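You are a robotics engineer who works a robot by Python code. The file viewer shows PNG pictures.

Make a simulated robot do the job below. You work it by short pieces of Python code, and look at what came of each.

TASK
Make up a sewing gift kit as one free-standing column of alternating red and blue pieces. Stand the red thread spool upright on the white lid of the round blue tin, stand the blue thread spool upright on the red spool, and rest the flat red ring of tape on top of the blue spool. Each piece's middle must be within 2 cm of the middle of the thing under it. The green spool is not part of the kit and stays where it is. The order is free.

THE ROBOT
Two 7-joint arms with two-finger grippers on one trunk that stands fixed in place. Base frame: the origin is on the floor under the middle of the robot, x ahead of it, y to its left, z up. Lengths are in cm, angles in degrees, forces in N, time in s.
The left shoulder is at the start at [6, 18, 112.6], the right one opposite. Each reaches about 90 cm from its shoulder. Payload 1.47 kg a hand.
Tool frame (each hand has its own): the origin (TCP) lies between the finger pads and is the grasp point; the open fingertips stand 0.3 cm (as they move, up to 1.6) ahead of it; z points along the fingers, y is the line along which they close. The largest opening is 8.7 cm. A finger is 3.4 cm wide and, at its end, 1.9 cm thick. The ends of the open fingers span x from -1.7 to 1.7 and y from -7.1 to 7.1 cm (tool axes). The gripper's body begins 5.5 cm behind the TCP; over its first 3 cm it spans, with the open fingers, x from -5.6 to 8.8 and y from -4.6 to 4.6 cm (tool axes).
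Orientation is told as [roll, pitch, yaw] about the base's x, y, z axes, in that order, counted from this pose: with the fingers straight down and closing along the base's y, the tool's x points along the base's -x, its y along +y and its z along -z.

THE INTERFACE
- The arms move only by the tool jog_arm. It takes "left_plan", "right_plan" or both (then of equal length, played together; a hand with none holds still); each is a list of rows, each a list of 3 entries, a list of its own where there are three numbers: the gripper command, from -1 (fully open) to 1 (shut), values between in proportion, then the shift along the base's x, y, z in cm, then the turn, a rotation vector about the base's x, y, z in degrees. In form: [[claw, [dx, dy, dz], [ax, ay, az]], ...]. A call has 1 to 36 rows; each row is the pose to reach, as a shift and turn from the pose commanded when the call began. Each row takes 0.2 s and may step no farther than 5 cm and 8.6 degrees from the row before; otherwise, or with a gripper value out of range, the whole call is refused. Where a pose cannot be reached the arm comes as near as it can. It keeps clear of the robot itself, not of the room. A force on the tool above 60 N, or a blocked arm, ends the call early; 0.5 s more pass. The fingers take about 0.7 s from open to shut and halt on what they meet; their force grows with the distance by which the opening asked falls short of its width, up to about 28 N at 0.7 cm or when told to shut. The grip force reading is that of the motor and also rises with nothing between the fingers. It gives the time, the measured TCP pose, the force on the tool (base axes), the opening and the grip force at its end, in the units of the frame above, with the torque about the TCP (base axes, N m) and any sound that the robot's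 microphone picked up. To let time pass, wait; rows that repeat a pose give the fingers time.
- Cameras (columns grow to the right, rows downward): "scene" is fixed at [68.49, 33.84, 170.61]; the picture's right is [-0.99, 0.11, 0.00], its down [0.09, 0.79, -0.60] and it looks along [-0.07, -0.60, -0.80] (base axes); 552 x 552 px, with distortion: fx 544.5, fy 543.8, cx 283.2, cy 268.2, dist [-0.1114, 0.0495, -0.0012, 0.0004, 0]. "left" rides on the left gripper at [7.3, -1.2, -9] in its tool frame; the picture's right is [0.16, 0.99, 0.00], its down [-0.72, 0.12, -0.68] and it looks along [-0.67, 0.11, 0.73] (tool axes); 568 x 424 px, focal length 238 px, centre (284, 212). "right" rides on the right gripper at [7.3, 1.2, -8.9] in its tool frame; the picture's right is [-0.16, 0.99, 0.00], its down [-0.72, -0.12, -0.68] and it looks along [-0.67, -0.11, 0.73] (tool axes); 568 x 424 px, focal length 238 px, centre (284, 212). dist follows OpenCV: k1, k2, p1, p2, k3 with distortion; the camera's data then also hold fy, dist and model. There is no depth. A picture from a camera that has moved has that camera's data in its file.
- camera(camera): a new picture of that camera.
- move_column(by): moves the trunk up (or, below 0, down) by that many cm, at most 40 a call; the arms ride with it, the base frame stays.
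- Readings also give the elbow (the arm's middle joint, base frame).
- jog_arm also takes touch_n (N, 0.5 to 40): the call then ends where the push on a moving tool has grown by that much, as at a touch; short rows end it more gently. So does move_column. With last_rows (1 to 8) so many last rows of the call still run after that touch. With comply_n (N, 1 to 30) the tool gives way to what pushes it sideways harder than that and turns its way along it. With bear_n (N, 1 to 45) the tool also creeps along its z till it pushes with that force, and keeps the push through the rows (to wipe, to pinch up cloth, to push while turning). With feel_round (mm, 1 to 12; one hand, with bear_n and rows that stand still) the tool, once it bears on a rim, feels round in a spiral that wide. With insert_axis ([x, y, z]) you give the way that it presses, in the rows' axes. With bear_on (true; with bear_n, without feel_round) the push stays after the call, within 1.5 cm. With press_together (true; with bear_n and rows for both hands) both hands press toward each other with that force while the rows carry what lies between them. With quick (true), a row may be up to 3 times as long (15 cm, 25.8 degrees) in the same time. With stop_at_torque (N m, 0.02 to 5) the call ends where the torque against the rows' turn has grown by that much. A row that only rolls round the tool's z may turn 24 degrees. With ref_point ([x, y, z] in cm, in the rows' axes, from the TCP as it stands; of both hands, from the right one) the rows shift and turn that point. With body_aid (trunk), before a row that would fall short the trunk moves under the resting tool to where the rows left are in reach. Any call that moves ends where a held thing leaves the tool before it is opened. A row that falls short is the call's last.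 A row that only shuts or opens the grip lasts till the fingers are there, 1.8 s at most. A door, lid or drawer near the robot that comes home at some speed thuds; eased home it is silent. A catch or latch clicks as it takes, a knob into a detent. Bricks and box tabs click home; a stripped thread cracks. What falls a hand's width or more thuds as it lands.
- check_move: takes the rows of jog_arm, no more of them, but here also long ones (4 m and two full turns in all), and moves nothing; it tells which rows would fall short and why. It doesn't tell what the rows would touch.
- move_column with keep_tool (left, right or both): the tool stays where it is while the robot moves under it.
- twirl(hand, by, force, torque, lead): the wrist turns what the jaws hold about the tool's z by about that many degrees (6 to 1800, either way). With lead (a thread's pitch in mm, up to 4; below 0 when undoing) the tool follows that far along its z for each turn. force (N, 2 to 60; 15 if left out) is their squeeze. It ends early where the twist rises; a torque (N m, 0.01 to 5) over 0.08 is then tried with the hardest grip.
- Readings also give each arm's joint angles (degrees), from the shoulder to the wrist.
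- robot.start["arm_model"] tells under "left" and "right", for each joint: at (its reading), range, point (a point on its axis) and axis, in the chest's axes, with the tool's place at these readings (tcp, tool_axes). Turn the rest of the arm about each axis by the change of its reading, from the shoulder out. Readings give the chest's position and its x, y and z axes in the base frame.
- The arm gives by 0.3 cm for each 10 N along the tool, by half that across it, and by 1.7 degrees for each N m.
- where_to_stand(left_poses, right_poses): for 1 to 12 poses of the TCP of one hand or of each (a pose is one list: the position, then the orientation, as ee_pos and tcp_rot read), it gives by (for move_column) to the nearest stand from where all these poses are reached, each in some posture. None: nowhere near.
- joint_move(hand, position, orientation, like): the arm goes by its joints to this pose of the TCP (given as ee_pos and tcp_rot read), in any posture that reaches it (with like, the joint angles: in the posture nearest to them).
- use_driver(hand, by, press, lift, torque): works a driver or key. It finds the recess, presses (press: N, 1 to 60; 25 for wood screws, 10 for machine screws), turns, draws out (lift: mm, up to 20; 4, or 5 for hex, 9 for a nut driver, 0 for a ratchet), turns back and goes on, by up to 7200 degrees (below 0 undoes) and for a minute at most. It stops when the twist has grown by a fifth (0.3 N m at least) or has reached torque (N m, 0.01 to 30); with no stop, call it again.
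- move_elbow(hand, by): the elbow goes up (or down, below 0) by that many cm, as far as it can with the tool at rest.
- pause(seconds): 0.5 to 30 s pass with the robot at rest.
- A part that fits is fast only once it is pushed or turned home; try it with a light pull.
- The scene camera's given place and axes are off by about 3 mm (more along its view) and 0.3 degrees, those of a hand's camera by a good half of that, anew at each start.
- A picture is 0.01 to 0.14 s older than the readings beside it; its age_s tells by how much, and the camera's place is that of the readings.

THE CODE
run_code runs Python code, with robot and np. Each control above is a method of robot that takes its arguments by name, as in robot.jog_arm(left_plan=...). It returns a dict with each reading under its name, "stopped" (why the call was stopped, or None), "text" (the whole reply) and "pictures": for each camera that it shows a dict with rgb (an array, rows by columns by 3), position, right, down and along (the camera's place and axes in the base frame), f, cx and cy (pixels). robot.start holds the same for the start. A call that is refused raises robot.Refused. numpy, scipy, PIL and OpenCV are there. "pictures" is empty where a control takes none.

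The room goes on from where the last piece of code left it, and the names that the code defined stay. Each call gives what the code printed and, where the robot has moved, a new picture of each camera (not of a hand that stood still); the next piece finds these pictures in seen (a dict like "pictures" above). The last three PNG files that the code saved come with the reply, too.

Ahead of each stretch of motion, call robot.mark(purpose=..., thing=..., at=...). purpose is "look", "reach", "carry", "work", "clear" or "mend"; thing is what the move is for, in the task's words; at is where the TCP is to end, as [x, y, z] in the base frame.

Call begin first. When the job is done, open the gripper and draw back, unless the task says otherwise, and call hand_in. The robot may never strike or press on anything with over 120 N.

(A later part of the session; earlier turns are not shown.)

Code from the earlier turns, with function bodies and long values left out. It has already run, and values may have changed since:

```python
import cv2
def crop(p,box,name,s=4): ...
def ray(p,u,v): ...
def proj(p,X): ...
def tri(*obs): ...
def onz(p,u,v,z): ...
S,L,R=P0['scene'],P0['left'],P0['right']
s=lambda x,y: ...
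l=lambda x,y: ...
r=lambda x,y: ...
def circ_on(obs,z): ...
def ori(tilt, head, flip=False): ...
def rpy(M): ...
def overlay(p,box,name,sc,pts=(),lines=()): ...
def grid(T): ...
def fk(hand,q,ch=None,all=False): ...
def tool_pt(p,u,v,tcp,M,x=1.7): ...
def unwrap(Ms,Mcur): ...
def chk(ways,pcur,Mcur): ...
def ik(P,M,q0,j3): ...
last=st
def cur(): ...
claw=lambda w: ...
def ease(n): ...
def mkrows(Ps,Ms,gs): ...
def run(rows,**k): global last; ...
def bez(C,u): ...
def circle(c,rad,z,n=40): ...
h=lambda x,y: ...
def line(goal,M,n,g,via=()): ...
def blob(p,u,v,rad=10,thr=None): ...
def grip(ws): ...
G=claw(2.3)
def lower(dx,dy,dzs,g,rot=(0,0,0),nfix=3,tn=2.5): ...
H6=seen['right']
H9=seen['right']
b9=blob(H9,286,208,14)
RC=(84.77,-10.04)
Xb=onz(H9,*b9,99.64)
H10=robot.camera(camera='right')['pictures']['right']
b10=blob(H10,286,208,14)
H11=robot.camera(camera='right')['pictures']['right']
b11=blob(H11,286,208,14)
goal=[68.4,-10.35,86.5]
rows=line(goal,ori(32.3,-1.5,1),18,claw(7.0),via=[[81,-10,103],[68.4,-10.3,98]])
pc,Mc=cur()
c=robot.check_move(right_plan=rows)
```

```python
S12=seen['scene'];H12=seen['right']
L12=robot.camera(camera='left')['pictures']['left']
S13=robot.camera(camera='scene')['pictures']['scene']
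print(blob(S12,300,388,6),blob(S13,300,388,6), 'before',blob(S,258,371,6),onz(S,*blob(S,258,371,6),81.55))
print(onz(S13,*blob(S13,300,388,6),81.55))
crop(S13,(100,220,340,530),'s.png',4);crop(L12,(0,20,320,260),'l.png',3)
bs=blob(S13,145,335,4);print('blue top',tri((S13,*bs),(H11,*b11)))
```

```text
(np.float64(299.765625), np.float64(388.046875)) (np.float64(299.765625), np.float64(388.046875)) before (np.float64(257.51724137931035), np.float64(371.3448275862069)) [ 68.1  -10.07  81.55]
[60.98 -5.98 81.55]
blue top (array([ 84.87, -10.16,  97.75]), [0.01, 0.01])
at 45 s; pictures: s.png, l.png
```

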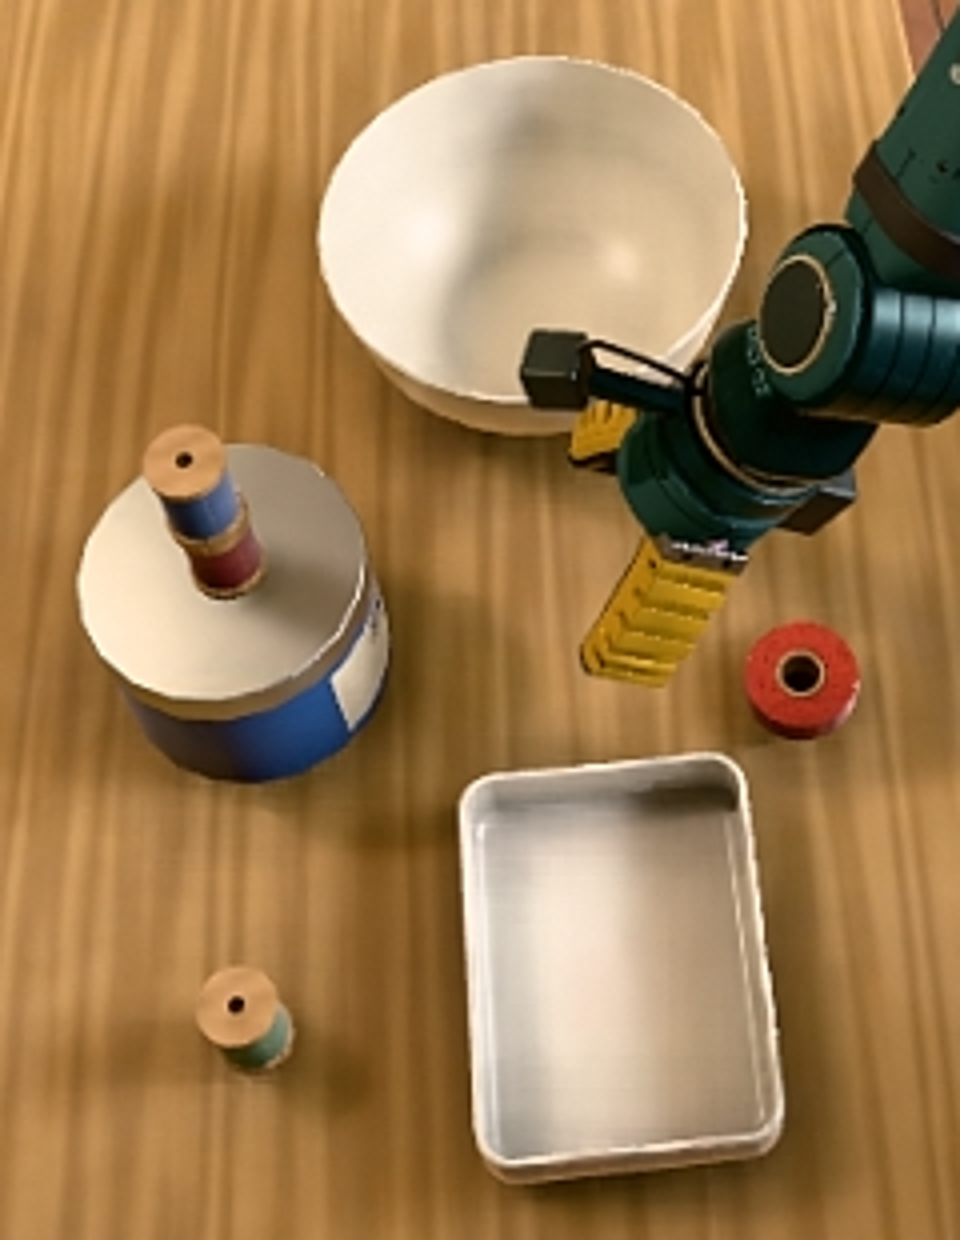

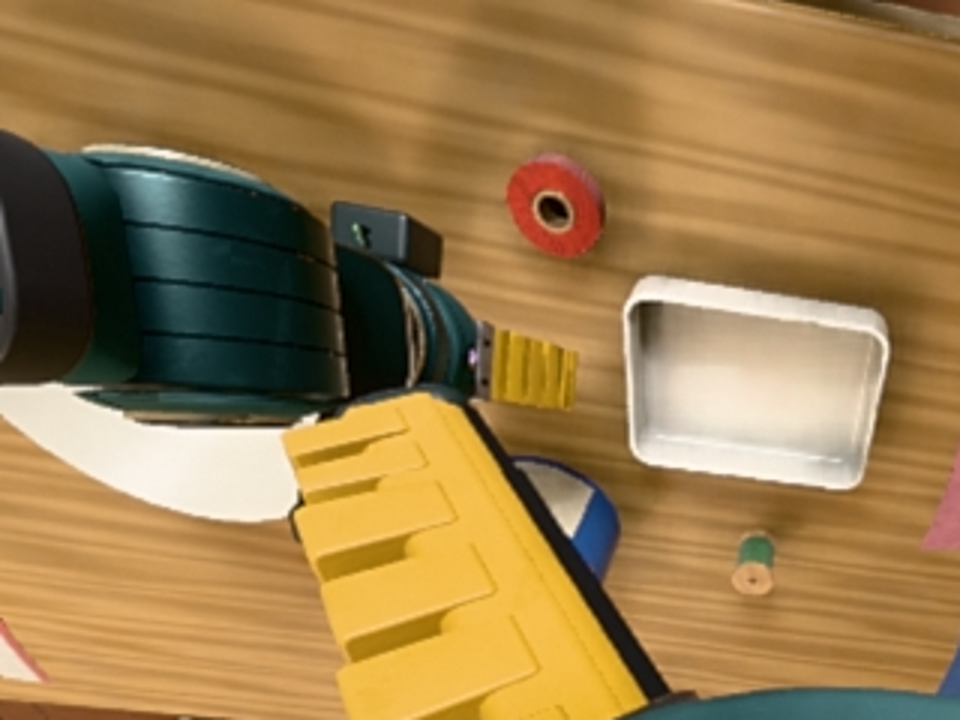

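```python
print(tri(s(801,671),(L12,553/3-.5,20+211/3-.5)))
for hd in (5,10,15): print(hd,ik(np.array([61.3,-6.1,82.4]),ori(32.5,hd,1),last['right_joint angles'],-2))
goal=[61.3,-6.1,86.0]
rows=line(goal,ori(32.4,10,1),10,claw(7.0),via=[[63.5,-8.5,87.5]])
c=robot.check_move(right_plan=rows+[[rows[-1][0],(np.array(rows[-1][1])+[0,0,-4]).tolist(),rows[-1][2]]]);print(c['text'])
if 'every row' in c['text']:
    robot.mark(purpose='mend',thing='red ring of tape',at=goal)
    run(rows)
```

```text
(array([60.95, -6.35, 81.23]), [0.07, 0.07])
5 (array([  -9.,   60.,   -2.,  105., -134.,   24.,  -51.]), np.float64(0.0), array([ 39., -18., 128.]))
10 (array([  -8.,   60.,   -2.,  106., -140.,   21.,  -51.]), np.float64(0.0), array([ 39., -19., 128.]))
15 (array([  -6.,   60.,   -2.,  106., -146.,   19.,  -50.]), np.float64(0.0), array([ 39., -20., 128.]))
rows 10 max step 1.31 1.66
every row is in reach
t: 47.9
right_ee_pos: [61.18, -6.08, 86.16]
right_tcp_rot: [0.0, 32.6, -170.0]
right_contact_force: [-0.9, 0.6, -0.4]
right_wrist_torque: [0.0, -0.03, -0.02]
right_width: 7.08
right_grasp_force: 2.8
right_joint angles: [-1.9, 55.2, 7.1, 108.0, -126.7, 24.8, -67.9]
right_elbow: [37.92, -22.68, 129.97]
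right joints allow a turn about the tool's z of: [310.0, -150.0]
trunk travel left (down, up): [-12.5, 10.5]
chest position: [2.98, -0.02, 112.61]
chest axes: [[1.0, 0.0, 0.0], [0.0, 1.0, 0.0], [0.0, 0.0, 1.0]]
at 48 s; pictures: scene, right
```

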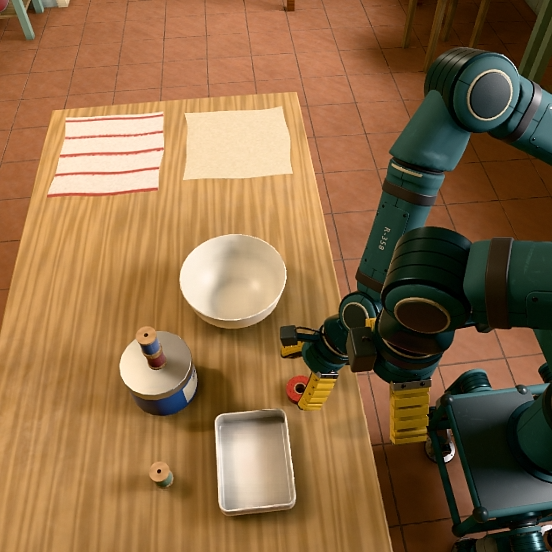

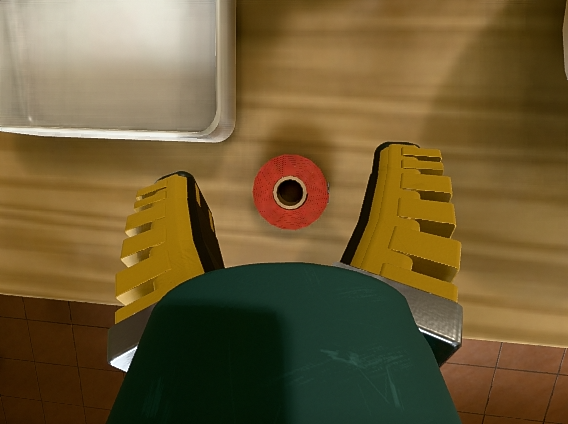

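```python
H14=seen['right']
def redfit(p,box):
    a=p['rgb'][box[1]:box[3],box[0]:box[2]].astype(float)
    m=((a[...,0]>2.0*a[...,1])&(a[...,0]>60)&(a[...,2]>0.55*a[...,1])).astype(np.uint8)
    cs,_=cv2.findContours(m,cv2.RETR_LIST,cv2.CHAIN_APPROX_NONE);cs=sorted(cs,key=cv2.contourArea)[::-1][:2]
    return [cv2.fitEllipse(c+np.array(box[:2],np.int32)) for c in cs]
e=redfit(H14,(240,140,340,240));print(e)
print(tri((H14,*e[1][0]),s(801,671),(L12,553/3-.5,20+211/3-.5)),tri((H14,*e[1][0]),s(801,671)))
for z in (81.3,81.5,81.7): print(z,onz(H14,*e[1][0],z),circ_on([(H14,*a) for a in [(252.5,191),(290,153.5),(329,191),(290,229.5)]],z))
h6=lambda x,y:(H6,250+x/4-.5,140+y/4-.5)
print('old top',circ_on([h6(*a) for a in [(863,320),(905,220),(1010,170),(1110,205),(1142,280),(1090,385),(985,423),(895,390)]],81.55))
for z in (79.6,79.8,80,80.2): print(z,onz(*h6(816,298),z))
crop(H14,(200,120,400,270),'r.png',5)
```

```text
[((290.2545166015625, 190.64691162109375), (69.31023406982422, 72.20425415039062), 136.48074340820312), ((289.2494201660156, 192.0221405029297), (36.23124313354492, 38.81288528442383), 89.14974212646484)]
(array([60.99, -6.16, 81.52]), [0.2, 0.03, 0.19]) (array([61.07, -6.04, 81.73]), [0.09, 0.09])
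81.3 [61.12 -6.01 81.3 ] (array([61.08, -6.09]), np.float64(2.6), 0.006)
81.5 [61.14 -6.03 81.5 ] (array([61.11, -6.1 ]), np.float64(2.57), 0.009)
81.7 [61.16 -6.04 81.7 ] (array([61.13, -6.11]), np.float64(2.54), 0.009)
old top (array([ 67.99, -10.34]), np.float64(2.55), 0.011)
79.6 [67.59 -8.06 79.6 ]
79.8 [67.63 -7.94 79.8 ]
80 [67.67 -7.82 80.  ]
80.2 [67.7 -7.7 80.2]
at 48 s; pictures: r.png
```

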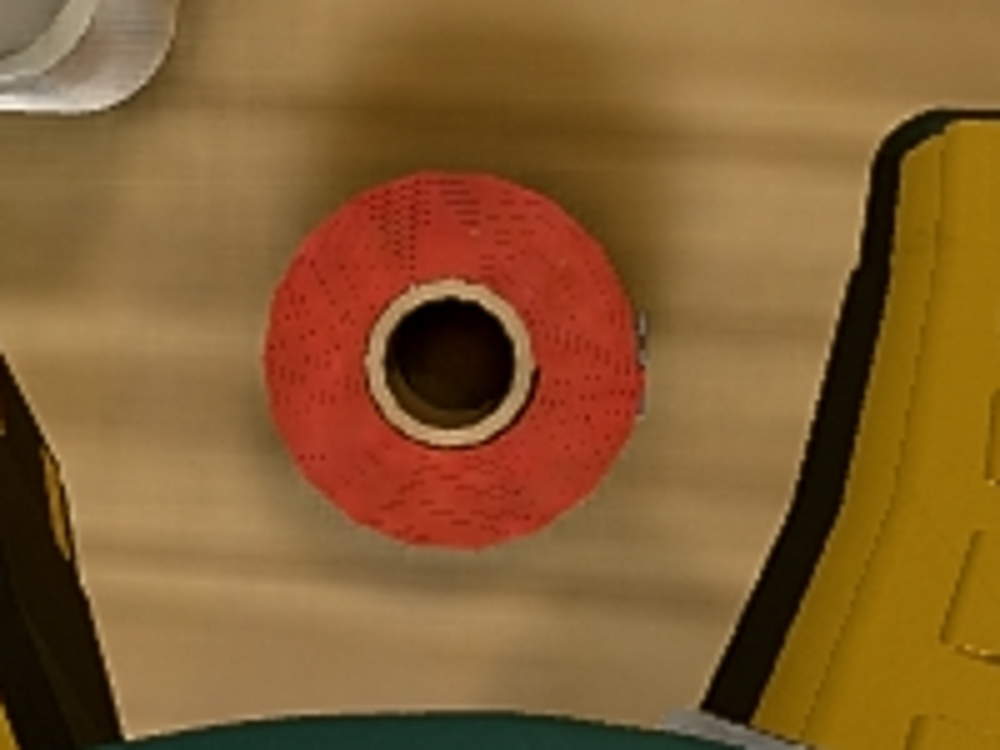

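```python
goal=[61.45,-6.0,82.35]
robot.mark(purpose='reach',thing='red ring of tape',at=goal)
run(line(goal,ori(32.6,10,1),8,claw(7.0)),touch_n=3)
H15=robot.camera(camera='right')['pictures']['right'];e=redfit(H15,(225,140,350,265));X15=onz(H15,*e[1][0],81.6);print(e,X15)
```

```text
rows 8 max step 0.7 0.0
t: 50.2
right_ee_pos: [61.55, -5.78, 82.28]
right_tcp_rot: [0.0, 32.6, -170.0]
right_contact_force: [0.8, 0.3, 0.3]
right_wrist_torque: [0.01, 0.02, 0.01]
right_width: 7.08
right_grasp_force: 2.1
right_joint angles: [0.8, 60.8, 8.4, 104.9, -132.1, 26.8, -65.2]
right_elbow: [39.65, -22.69, 126.29]
right joints allow a turn about the tool's z of: [310.0, -150.0]
trunk travel left (down, up): [-12.5, 10.5]
chest position: [2.98, -0.02, 112.61]
chest axes: [[1.0, 0.0, 0.0], [0.0, 1.0, 0.0], [0.0, 0.0, 1.0]]
[((258.8572998046875, 218.208251953125), (22.61719512939453, 55.174617767333984), 10.856398582458496), ((259.73065185546875, 201.10044860839844), (5.784231662750244, 6.5703959465026855), 5.904763221740723)] [61.32 -4.58 81.6 ]
at 50 s; pictures: scene, right
```

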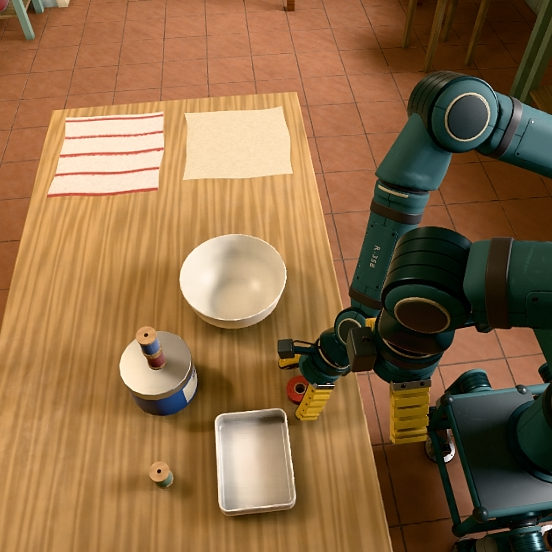

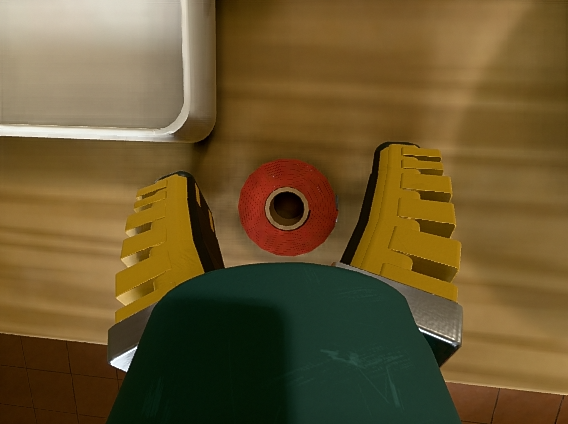

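```python
print(onz(H15,286.5,208,81.6))
grip([6.2,5.4,4.9,4.4,3.9,3.9]);
```

```text
[61.04 -5.98 81.6 ]
t: 52.8
right_ee_pos: [61.63, -5.9, 82.43]
right_tcp_rot: [-0.2, 32.5, -169.9]
right_contact_force: [-0.2, 0.2, 2.0]
right_mean force: [-0.34, -0.26, 0.61]
right_wrist_torque: [0.04, 0.03, 0.0]
right_width: 4.63
right_grasp_force: 28.2
right_joint angles: [0.9, 60.6, 8.5, 105.1, -132.0, 26.5, -65.3]
right_elbow: [39.35, -23.0, 126.25]
right joints allow a turn about the tool's z of: [310.0, -150.0]
trunk travel left (down, up): [-12.5, 10.5]
chest position: [2.96, -0.02, 112.61]
chest axes: [[1.0, 0.0, 0.0002], [0.0, 1.0, 0.0], [-0.0002, 0.0, 1.0]]
at 53 s; pictures: scene, right
```

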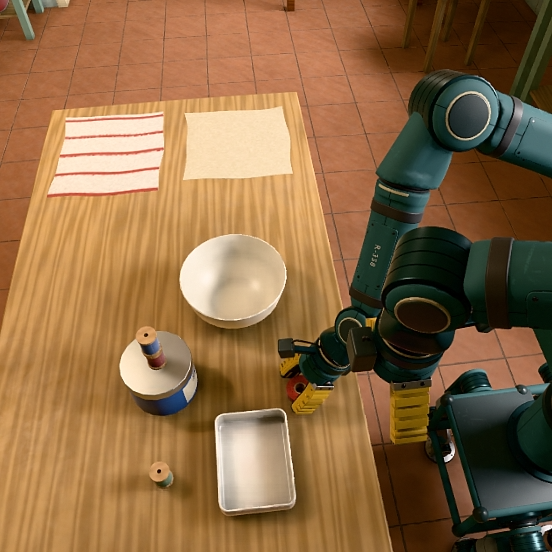

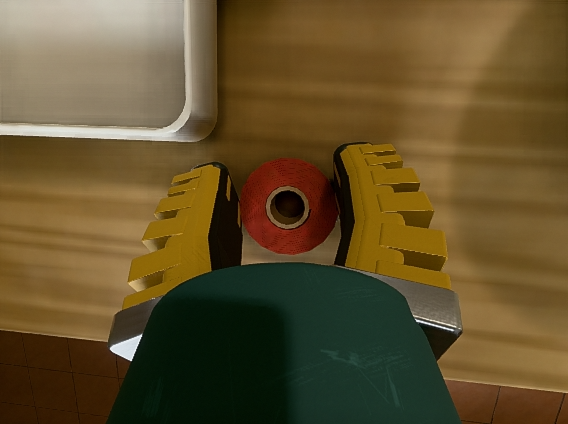

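```python
H16=seen['right'];print(onz(H16,287.5,206.5,81.6))
GT=claw(3.9)
goal=[85.25,-10.1,101.8]
rows=line(goal,ori(32.5,-1.5,1),24,GT,via=[[61.8,-6,93],[72,-10,105],[84,-10.1,105]])
pc,Mc=cur();print(np.array([pc+r_[1] for r_ in rows]).round(1))
c=robot.check_move(right_plan=rows);print(c['text'])
if 'every row' in c['text']:
    robot.mark(purpose='carry',thing='red ring of tape',at=[85.25,-10.1,100.15])
    run(rows)
```

```text
[60.95 -6.01 81.6 ]
rows 24 max step 2.68 0.73
[[ 61.6  -5.9  82.6]
 [ 61.7  -5.9  83.3]
 [ 61.8  -6.   84.3]
 [ 62.   -6.   85.6]
 [ 62.4  -6.2  87.2]
 [ 63.1  -6.4  89.1]
 [ 64.   -6.7  91.1]
 [ 65.3  -7.1  93.1]
 [ 66.8  -7.5  95.2]
 [ 68.6  -7.9  97.1]
 [ 70.5  -8.4  98.9]
 [ 72.6  -8.8 100.4]
 [ 74.8  -9.1 101.6]
 [ 76.8  -9.4 102.5]
 [ 78.8  -9.7 103. ]
 [ 80.5  -9.8 103.3]
 [ 81.9 -10.  103.4]
 [ 83.1 -10.  103.2]
 [ 83.9 -10.1 102.9]
 [ 84.5 -10.1 102.6]
 [ 84.9 -10.1 102.3]
 [ 85.1 -10.1 102. ]
 [ 85.2 -10.1 101.9]
 [ 85.2 -10.1 101.8]]
every row is in reach
t: 58.0
right_ee_pos: [85.1, -10.11, 101.64]
right_tcp_rot: [0.2, 32.2, 178.4]
right_contact_force: [-0.1, 0.8, 0.3]
right_wrist_torque: [0.03, -0.01, 0.02]
right_width: 4.57
right_grasp_force: 27.2
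right_joint angles: [-3.0, 74.6, 20.5, 30.1, -52.6, 52.3, -156.4]
right_elbow: [41.93, -17.17, 119.86]
right joints allow a turn about the tool's z of: [340.0, -10.0]
trunk travel left (down, up): [-12.5, 10.5]
chest position: [2.97, -0.03, 112.57]
chest axes: [[1.0, 0.0, 0.0001], [0.0, 1.0, 0.0001], [-0.0001, -0.0001, 1.0]]
at 58 s; pictures: scene, right
```

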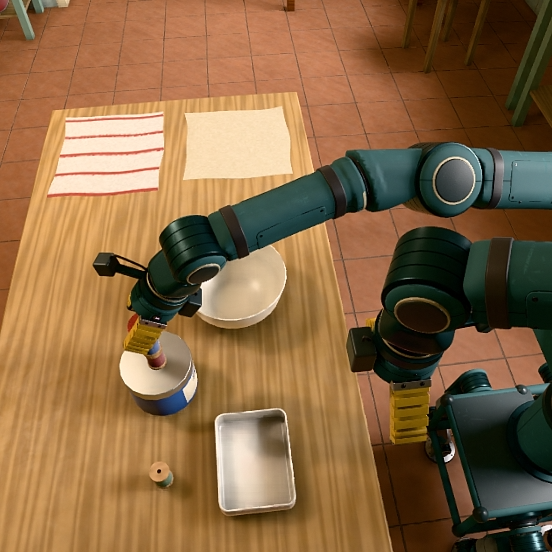

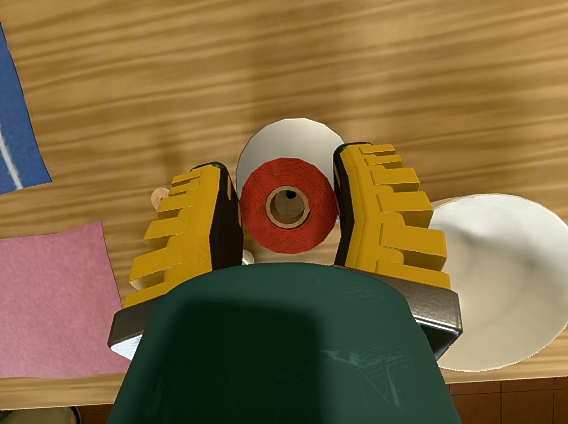

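```python
H17=seen['right'];zt=cur()[0][2]-0.83
Xt=onz(H17,287.7,206,zt);print('tape',Xt,'spool hole',onz(H17,291,193.5,97.75))
overlay(H17,(230,145,350,265),'r.png',8,lines=[circle(Xt,2.55,zt),circle(Xt,0.88,zt),circle(Xt,0.88,zt-1.6),circle((84.87,-10.16),0.32,97.75)])
```

```text
tape [ 84.57 -10.12 100.81] spool hole [ 84.87 -10.18  97.75]
at 58 s; pictures: r.png
```

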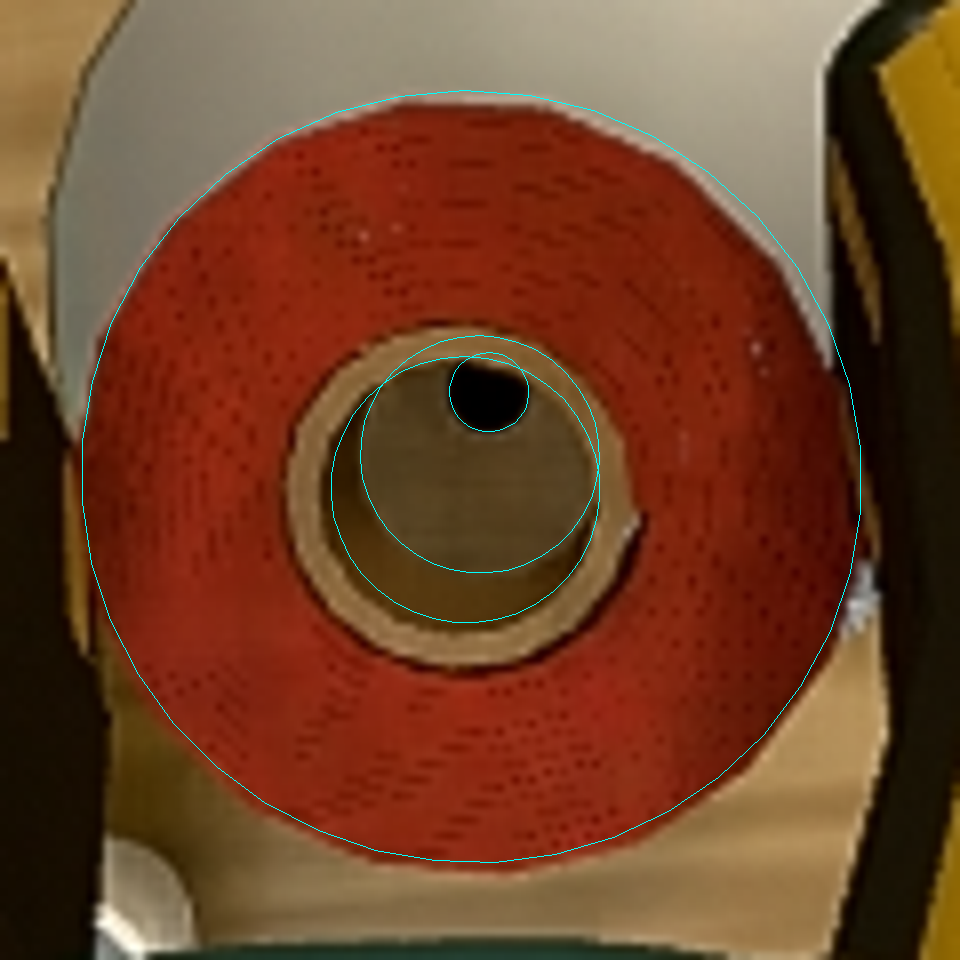

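```python
robot.mark(purpose='carry',thing='red ring of tape',at=[85.4,-10.15,100.15])
lower(0.3,-0.05,[0.2,0.5,0.8,1.0]+list(np.arange(1.15,2.5,0.09)),GT,tn=2.0)
H18=robot.camera(camera='right')['pictures']['right']
overlay(H18,(230,145,350,265),'r.png',6,lines=[circle((84.87,-10.16),0.32,97.75),circle((84.87,-10.16),2.55,99.35)])
```

```text
every row is in reach
t: 60.9
right_ee_pos: [85.38, -10.1, 100.18]
right_tcp_rot: [0.2, 32.2, 178.4]
right_contact_force: [-0.5, -0.2, 0.4]
right_wrist_torque: [0.03, 0.0, -0.02]
right_width: 4.62
right_grasp_force: 27.2
right_joint angles: [-2.8, 76.8, 20.5, 27.7, -52.3, 51.8, -157.4]
right_elbow: [41.91, -16.52, 118.25]
right joints allow a turn about the tool's z of: [340.0, -10.0]
trunk travel left (down, up): [-12.5, 10.5]
chest position: [2.97, -0.02, 112.57]
chest axes: [[1.0, 0.0, 0.0001], [0.0, 1.0, 0.0], [-0.0001, 0.0, 1.0]]
stopped in row 12 (right hand): the force on the tool changed by as much as was asked; the commanded pose now lies on the row's line, as far along as the tool got
at 61 s; pictures: scene, right, r.png
```

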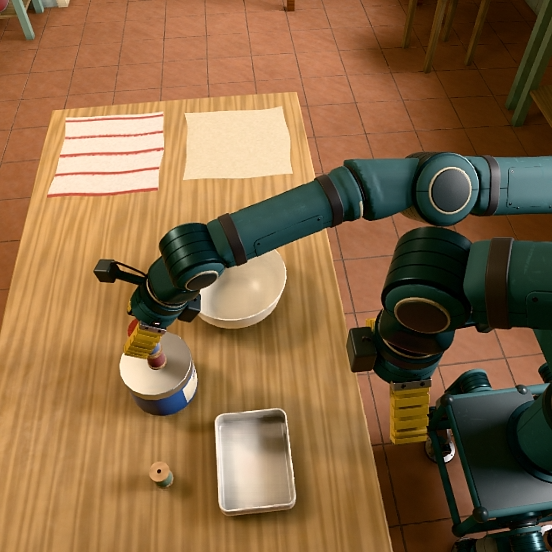

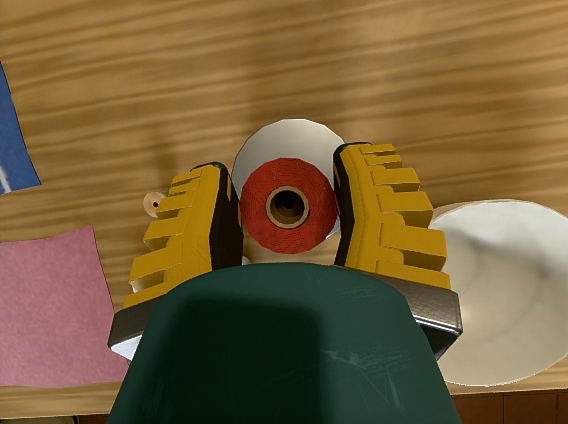

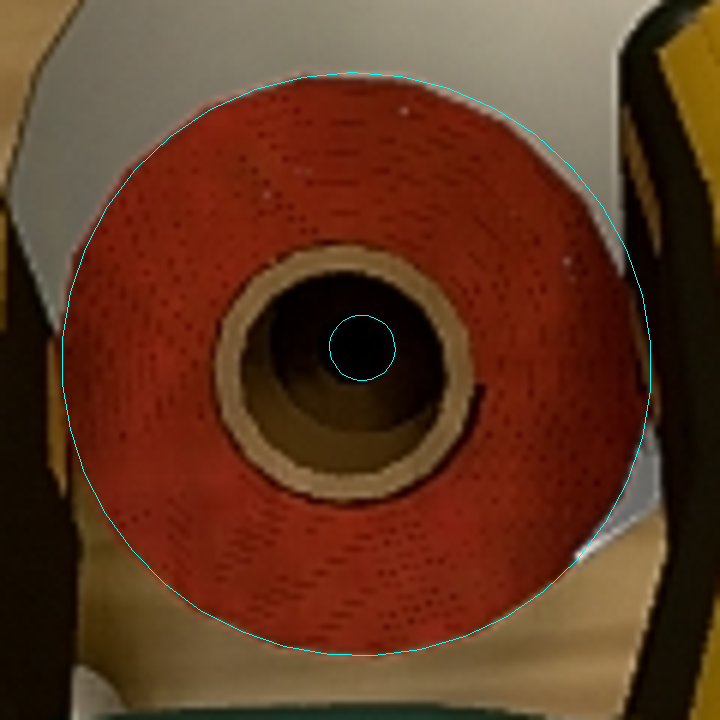

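```python
goal=[70,-16,107]
robot.mark(purpose='clear',thing='red ring of tape',at=goal)
grip([4.4,4.9,5.5,6.4,7.5])
rows=line(goal,ori(32.3,-3,1),14,-1,via=[[81,-10.1,106.5]])
c=robot.check_move(right_plan=rows);print(c['text'])
if 'every row' in c['text']: run(rows)
SF=robot.camera(camera='scene')['pictures']['scene']
overlay(SF,(105,295,215,425),'s.png',7,lines=[circle((84.87,-10.16),2.55,99.35),circle((85.09,-10.02),6.02,89)])
crop(np.hstack([S['rgb'][220:530,100:330],SF['rgb'][220:530,100:330]]),(0,0,460,310),'cmp.png',3)
```

```text
t: 62.7
right_ee_pos: [85.37, -10.11, 100.16]
right_tcp_rot: [0.2, 32.2, 178.4]
right_contact_force: [0.1, 0.0, -0.1]
right_mean force: [-0.13, 0.11, 0.47]
right_wrist_torque: [-0.04, 0.0, -0.02]
right_width: 7.59
right_grasp_force: 2.4
right_joint angles: [-2.8, 76.7, 20.4, 28.0, -52.4, 51.7, -157.3]
right_elbow: [42.04, -16.63, 118.32]
right joints allow a turn about the tool's z of: [340.0, -10.0]
trunk travel left (down, up): [-12.5, 10.5]
chest position: [2.98, -0.02, 112.57]
chest axes: [[1.0, 0.0, 0.0], [0.0, 1.0, 0.0], [0.0, 0.0, 1.0]]
rows 14 max step 2.01 0.14
every row is in reach
t: 65.9
right_ee_pos: [69.88, -16.01, 106.96]
right_tcp_rot: [0.3, 32.5, 177.4]
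right_contact_force: [0.5, 0.5, 0.4]
right_wrist_torque: [0.01, 0.01, -0.01]
right_width: 8.7
right_grasp_force: 0.0
right_joint angles: [1.7, 37.9, 11.8, 90.3, -59.9, 33.8, -131.3]
right_elbow: [30.97, -27.12, 137.7]
right joints allow a turn about the tool's z of: [360.0, -40.0]
trunk travel left (down, up): [-12.5, 10.5]
chest position: [2.98, -0.02, 112.57]
chest axes: [[1.0, 0.0, 0.0], [0.0, 1.0, 0.0], [0.0, 0.0, 1.0]]
at 66 s; pictures: scene, right, s.png, cmp.png
```

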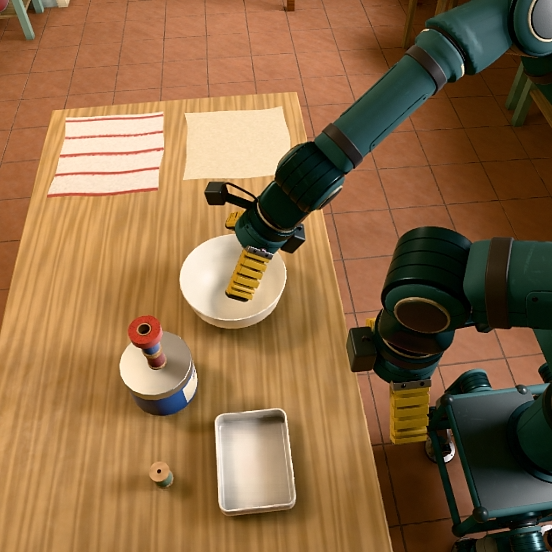

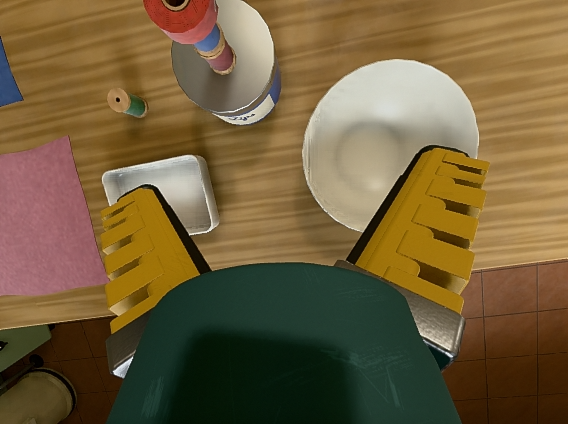

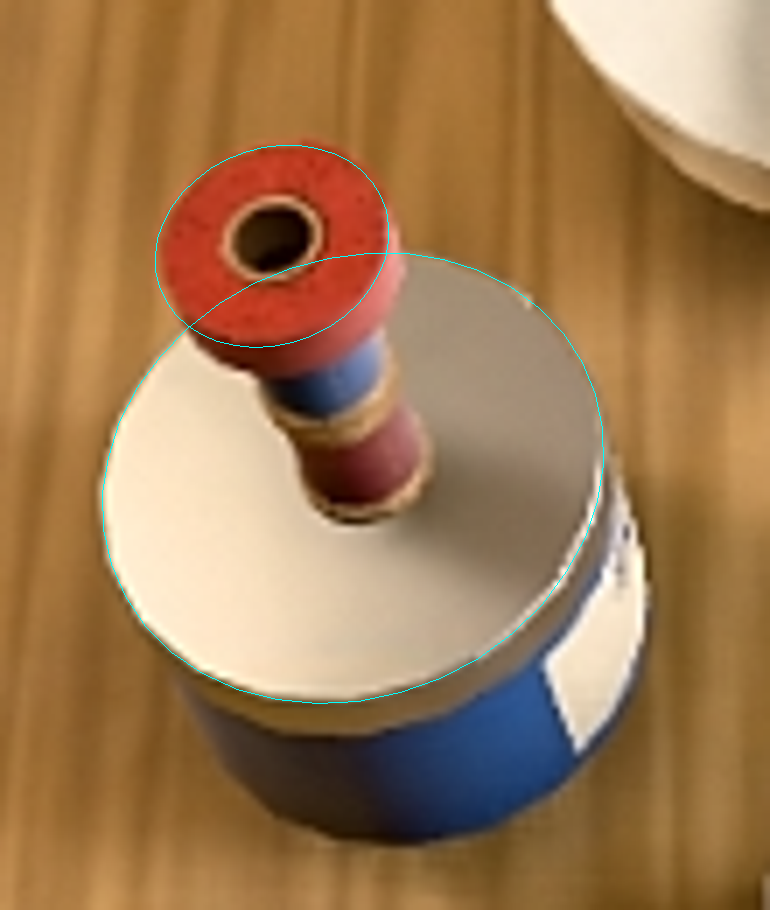

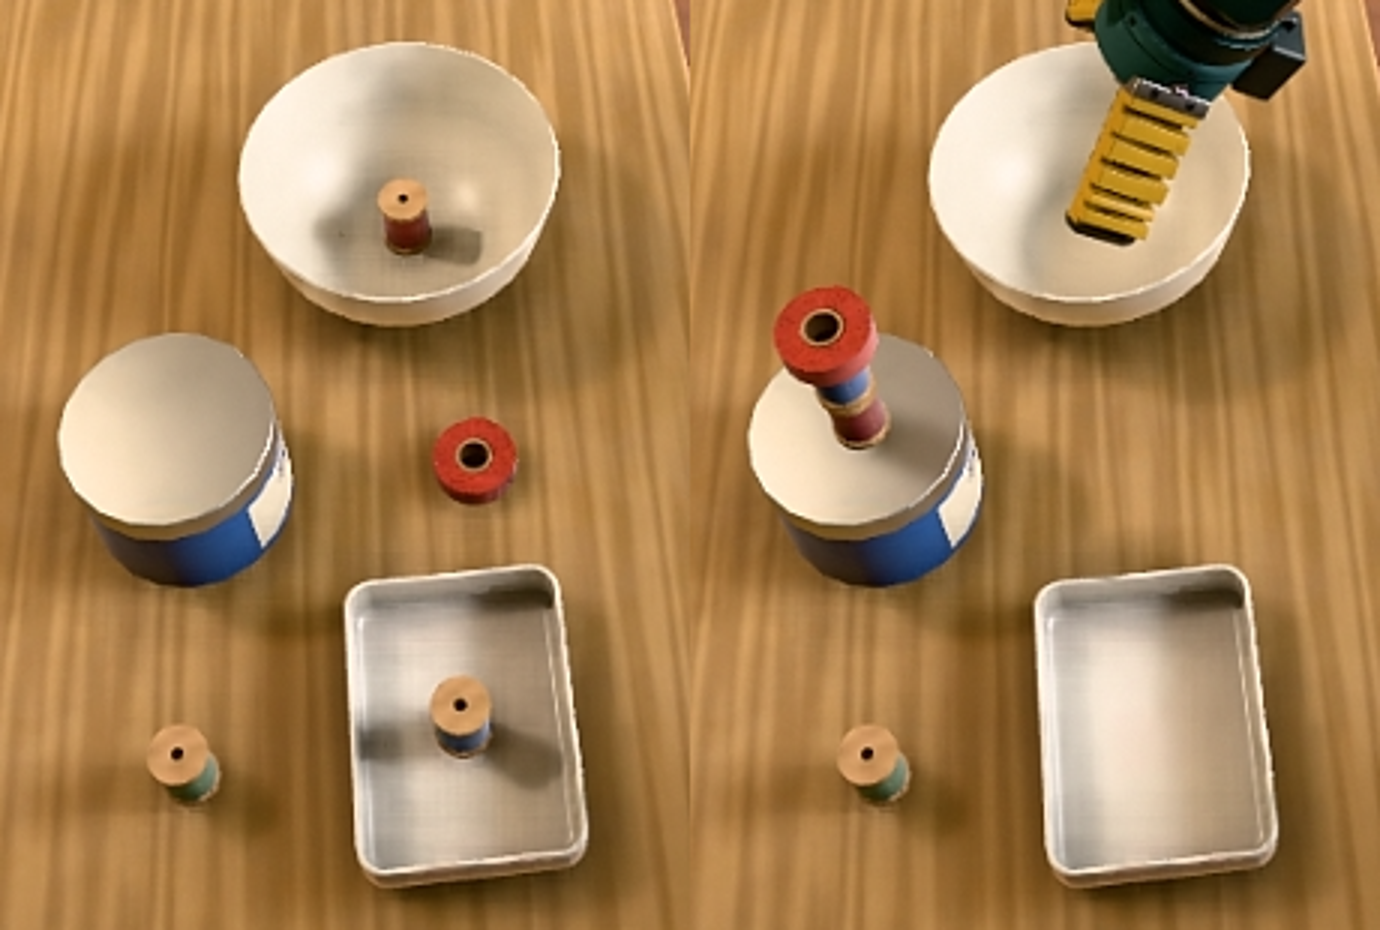

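Request:
hand_in()

```text
Handed in.
```

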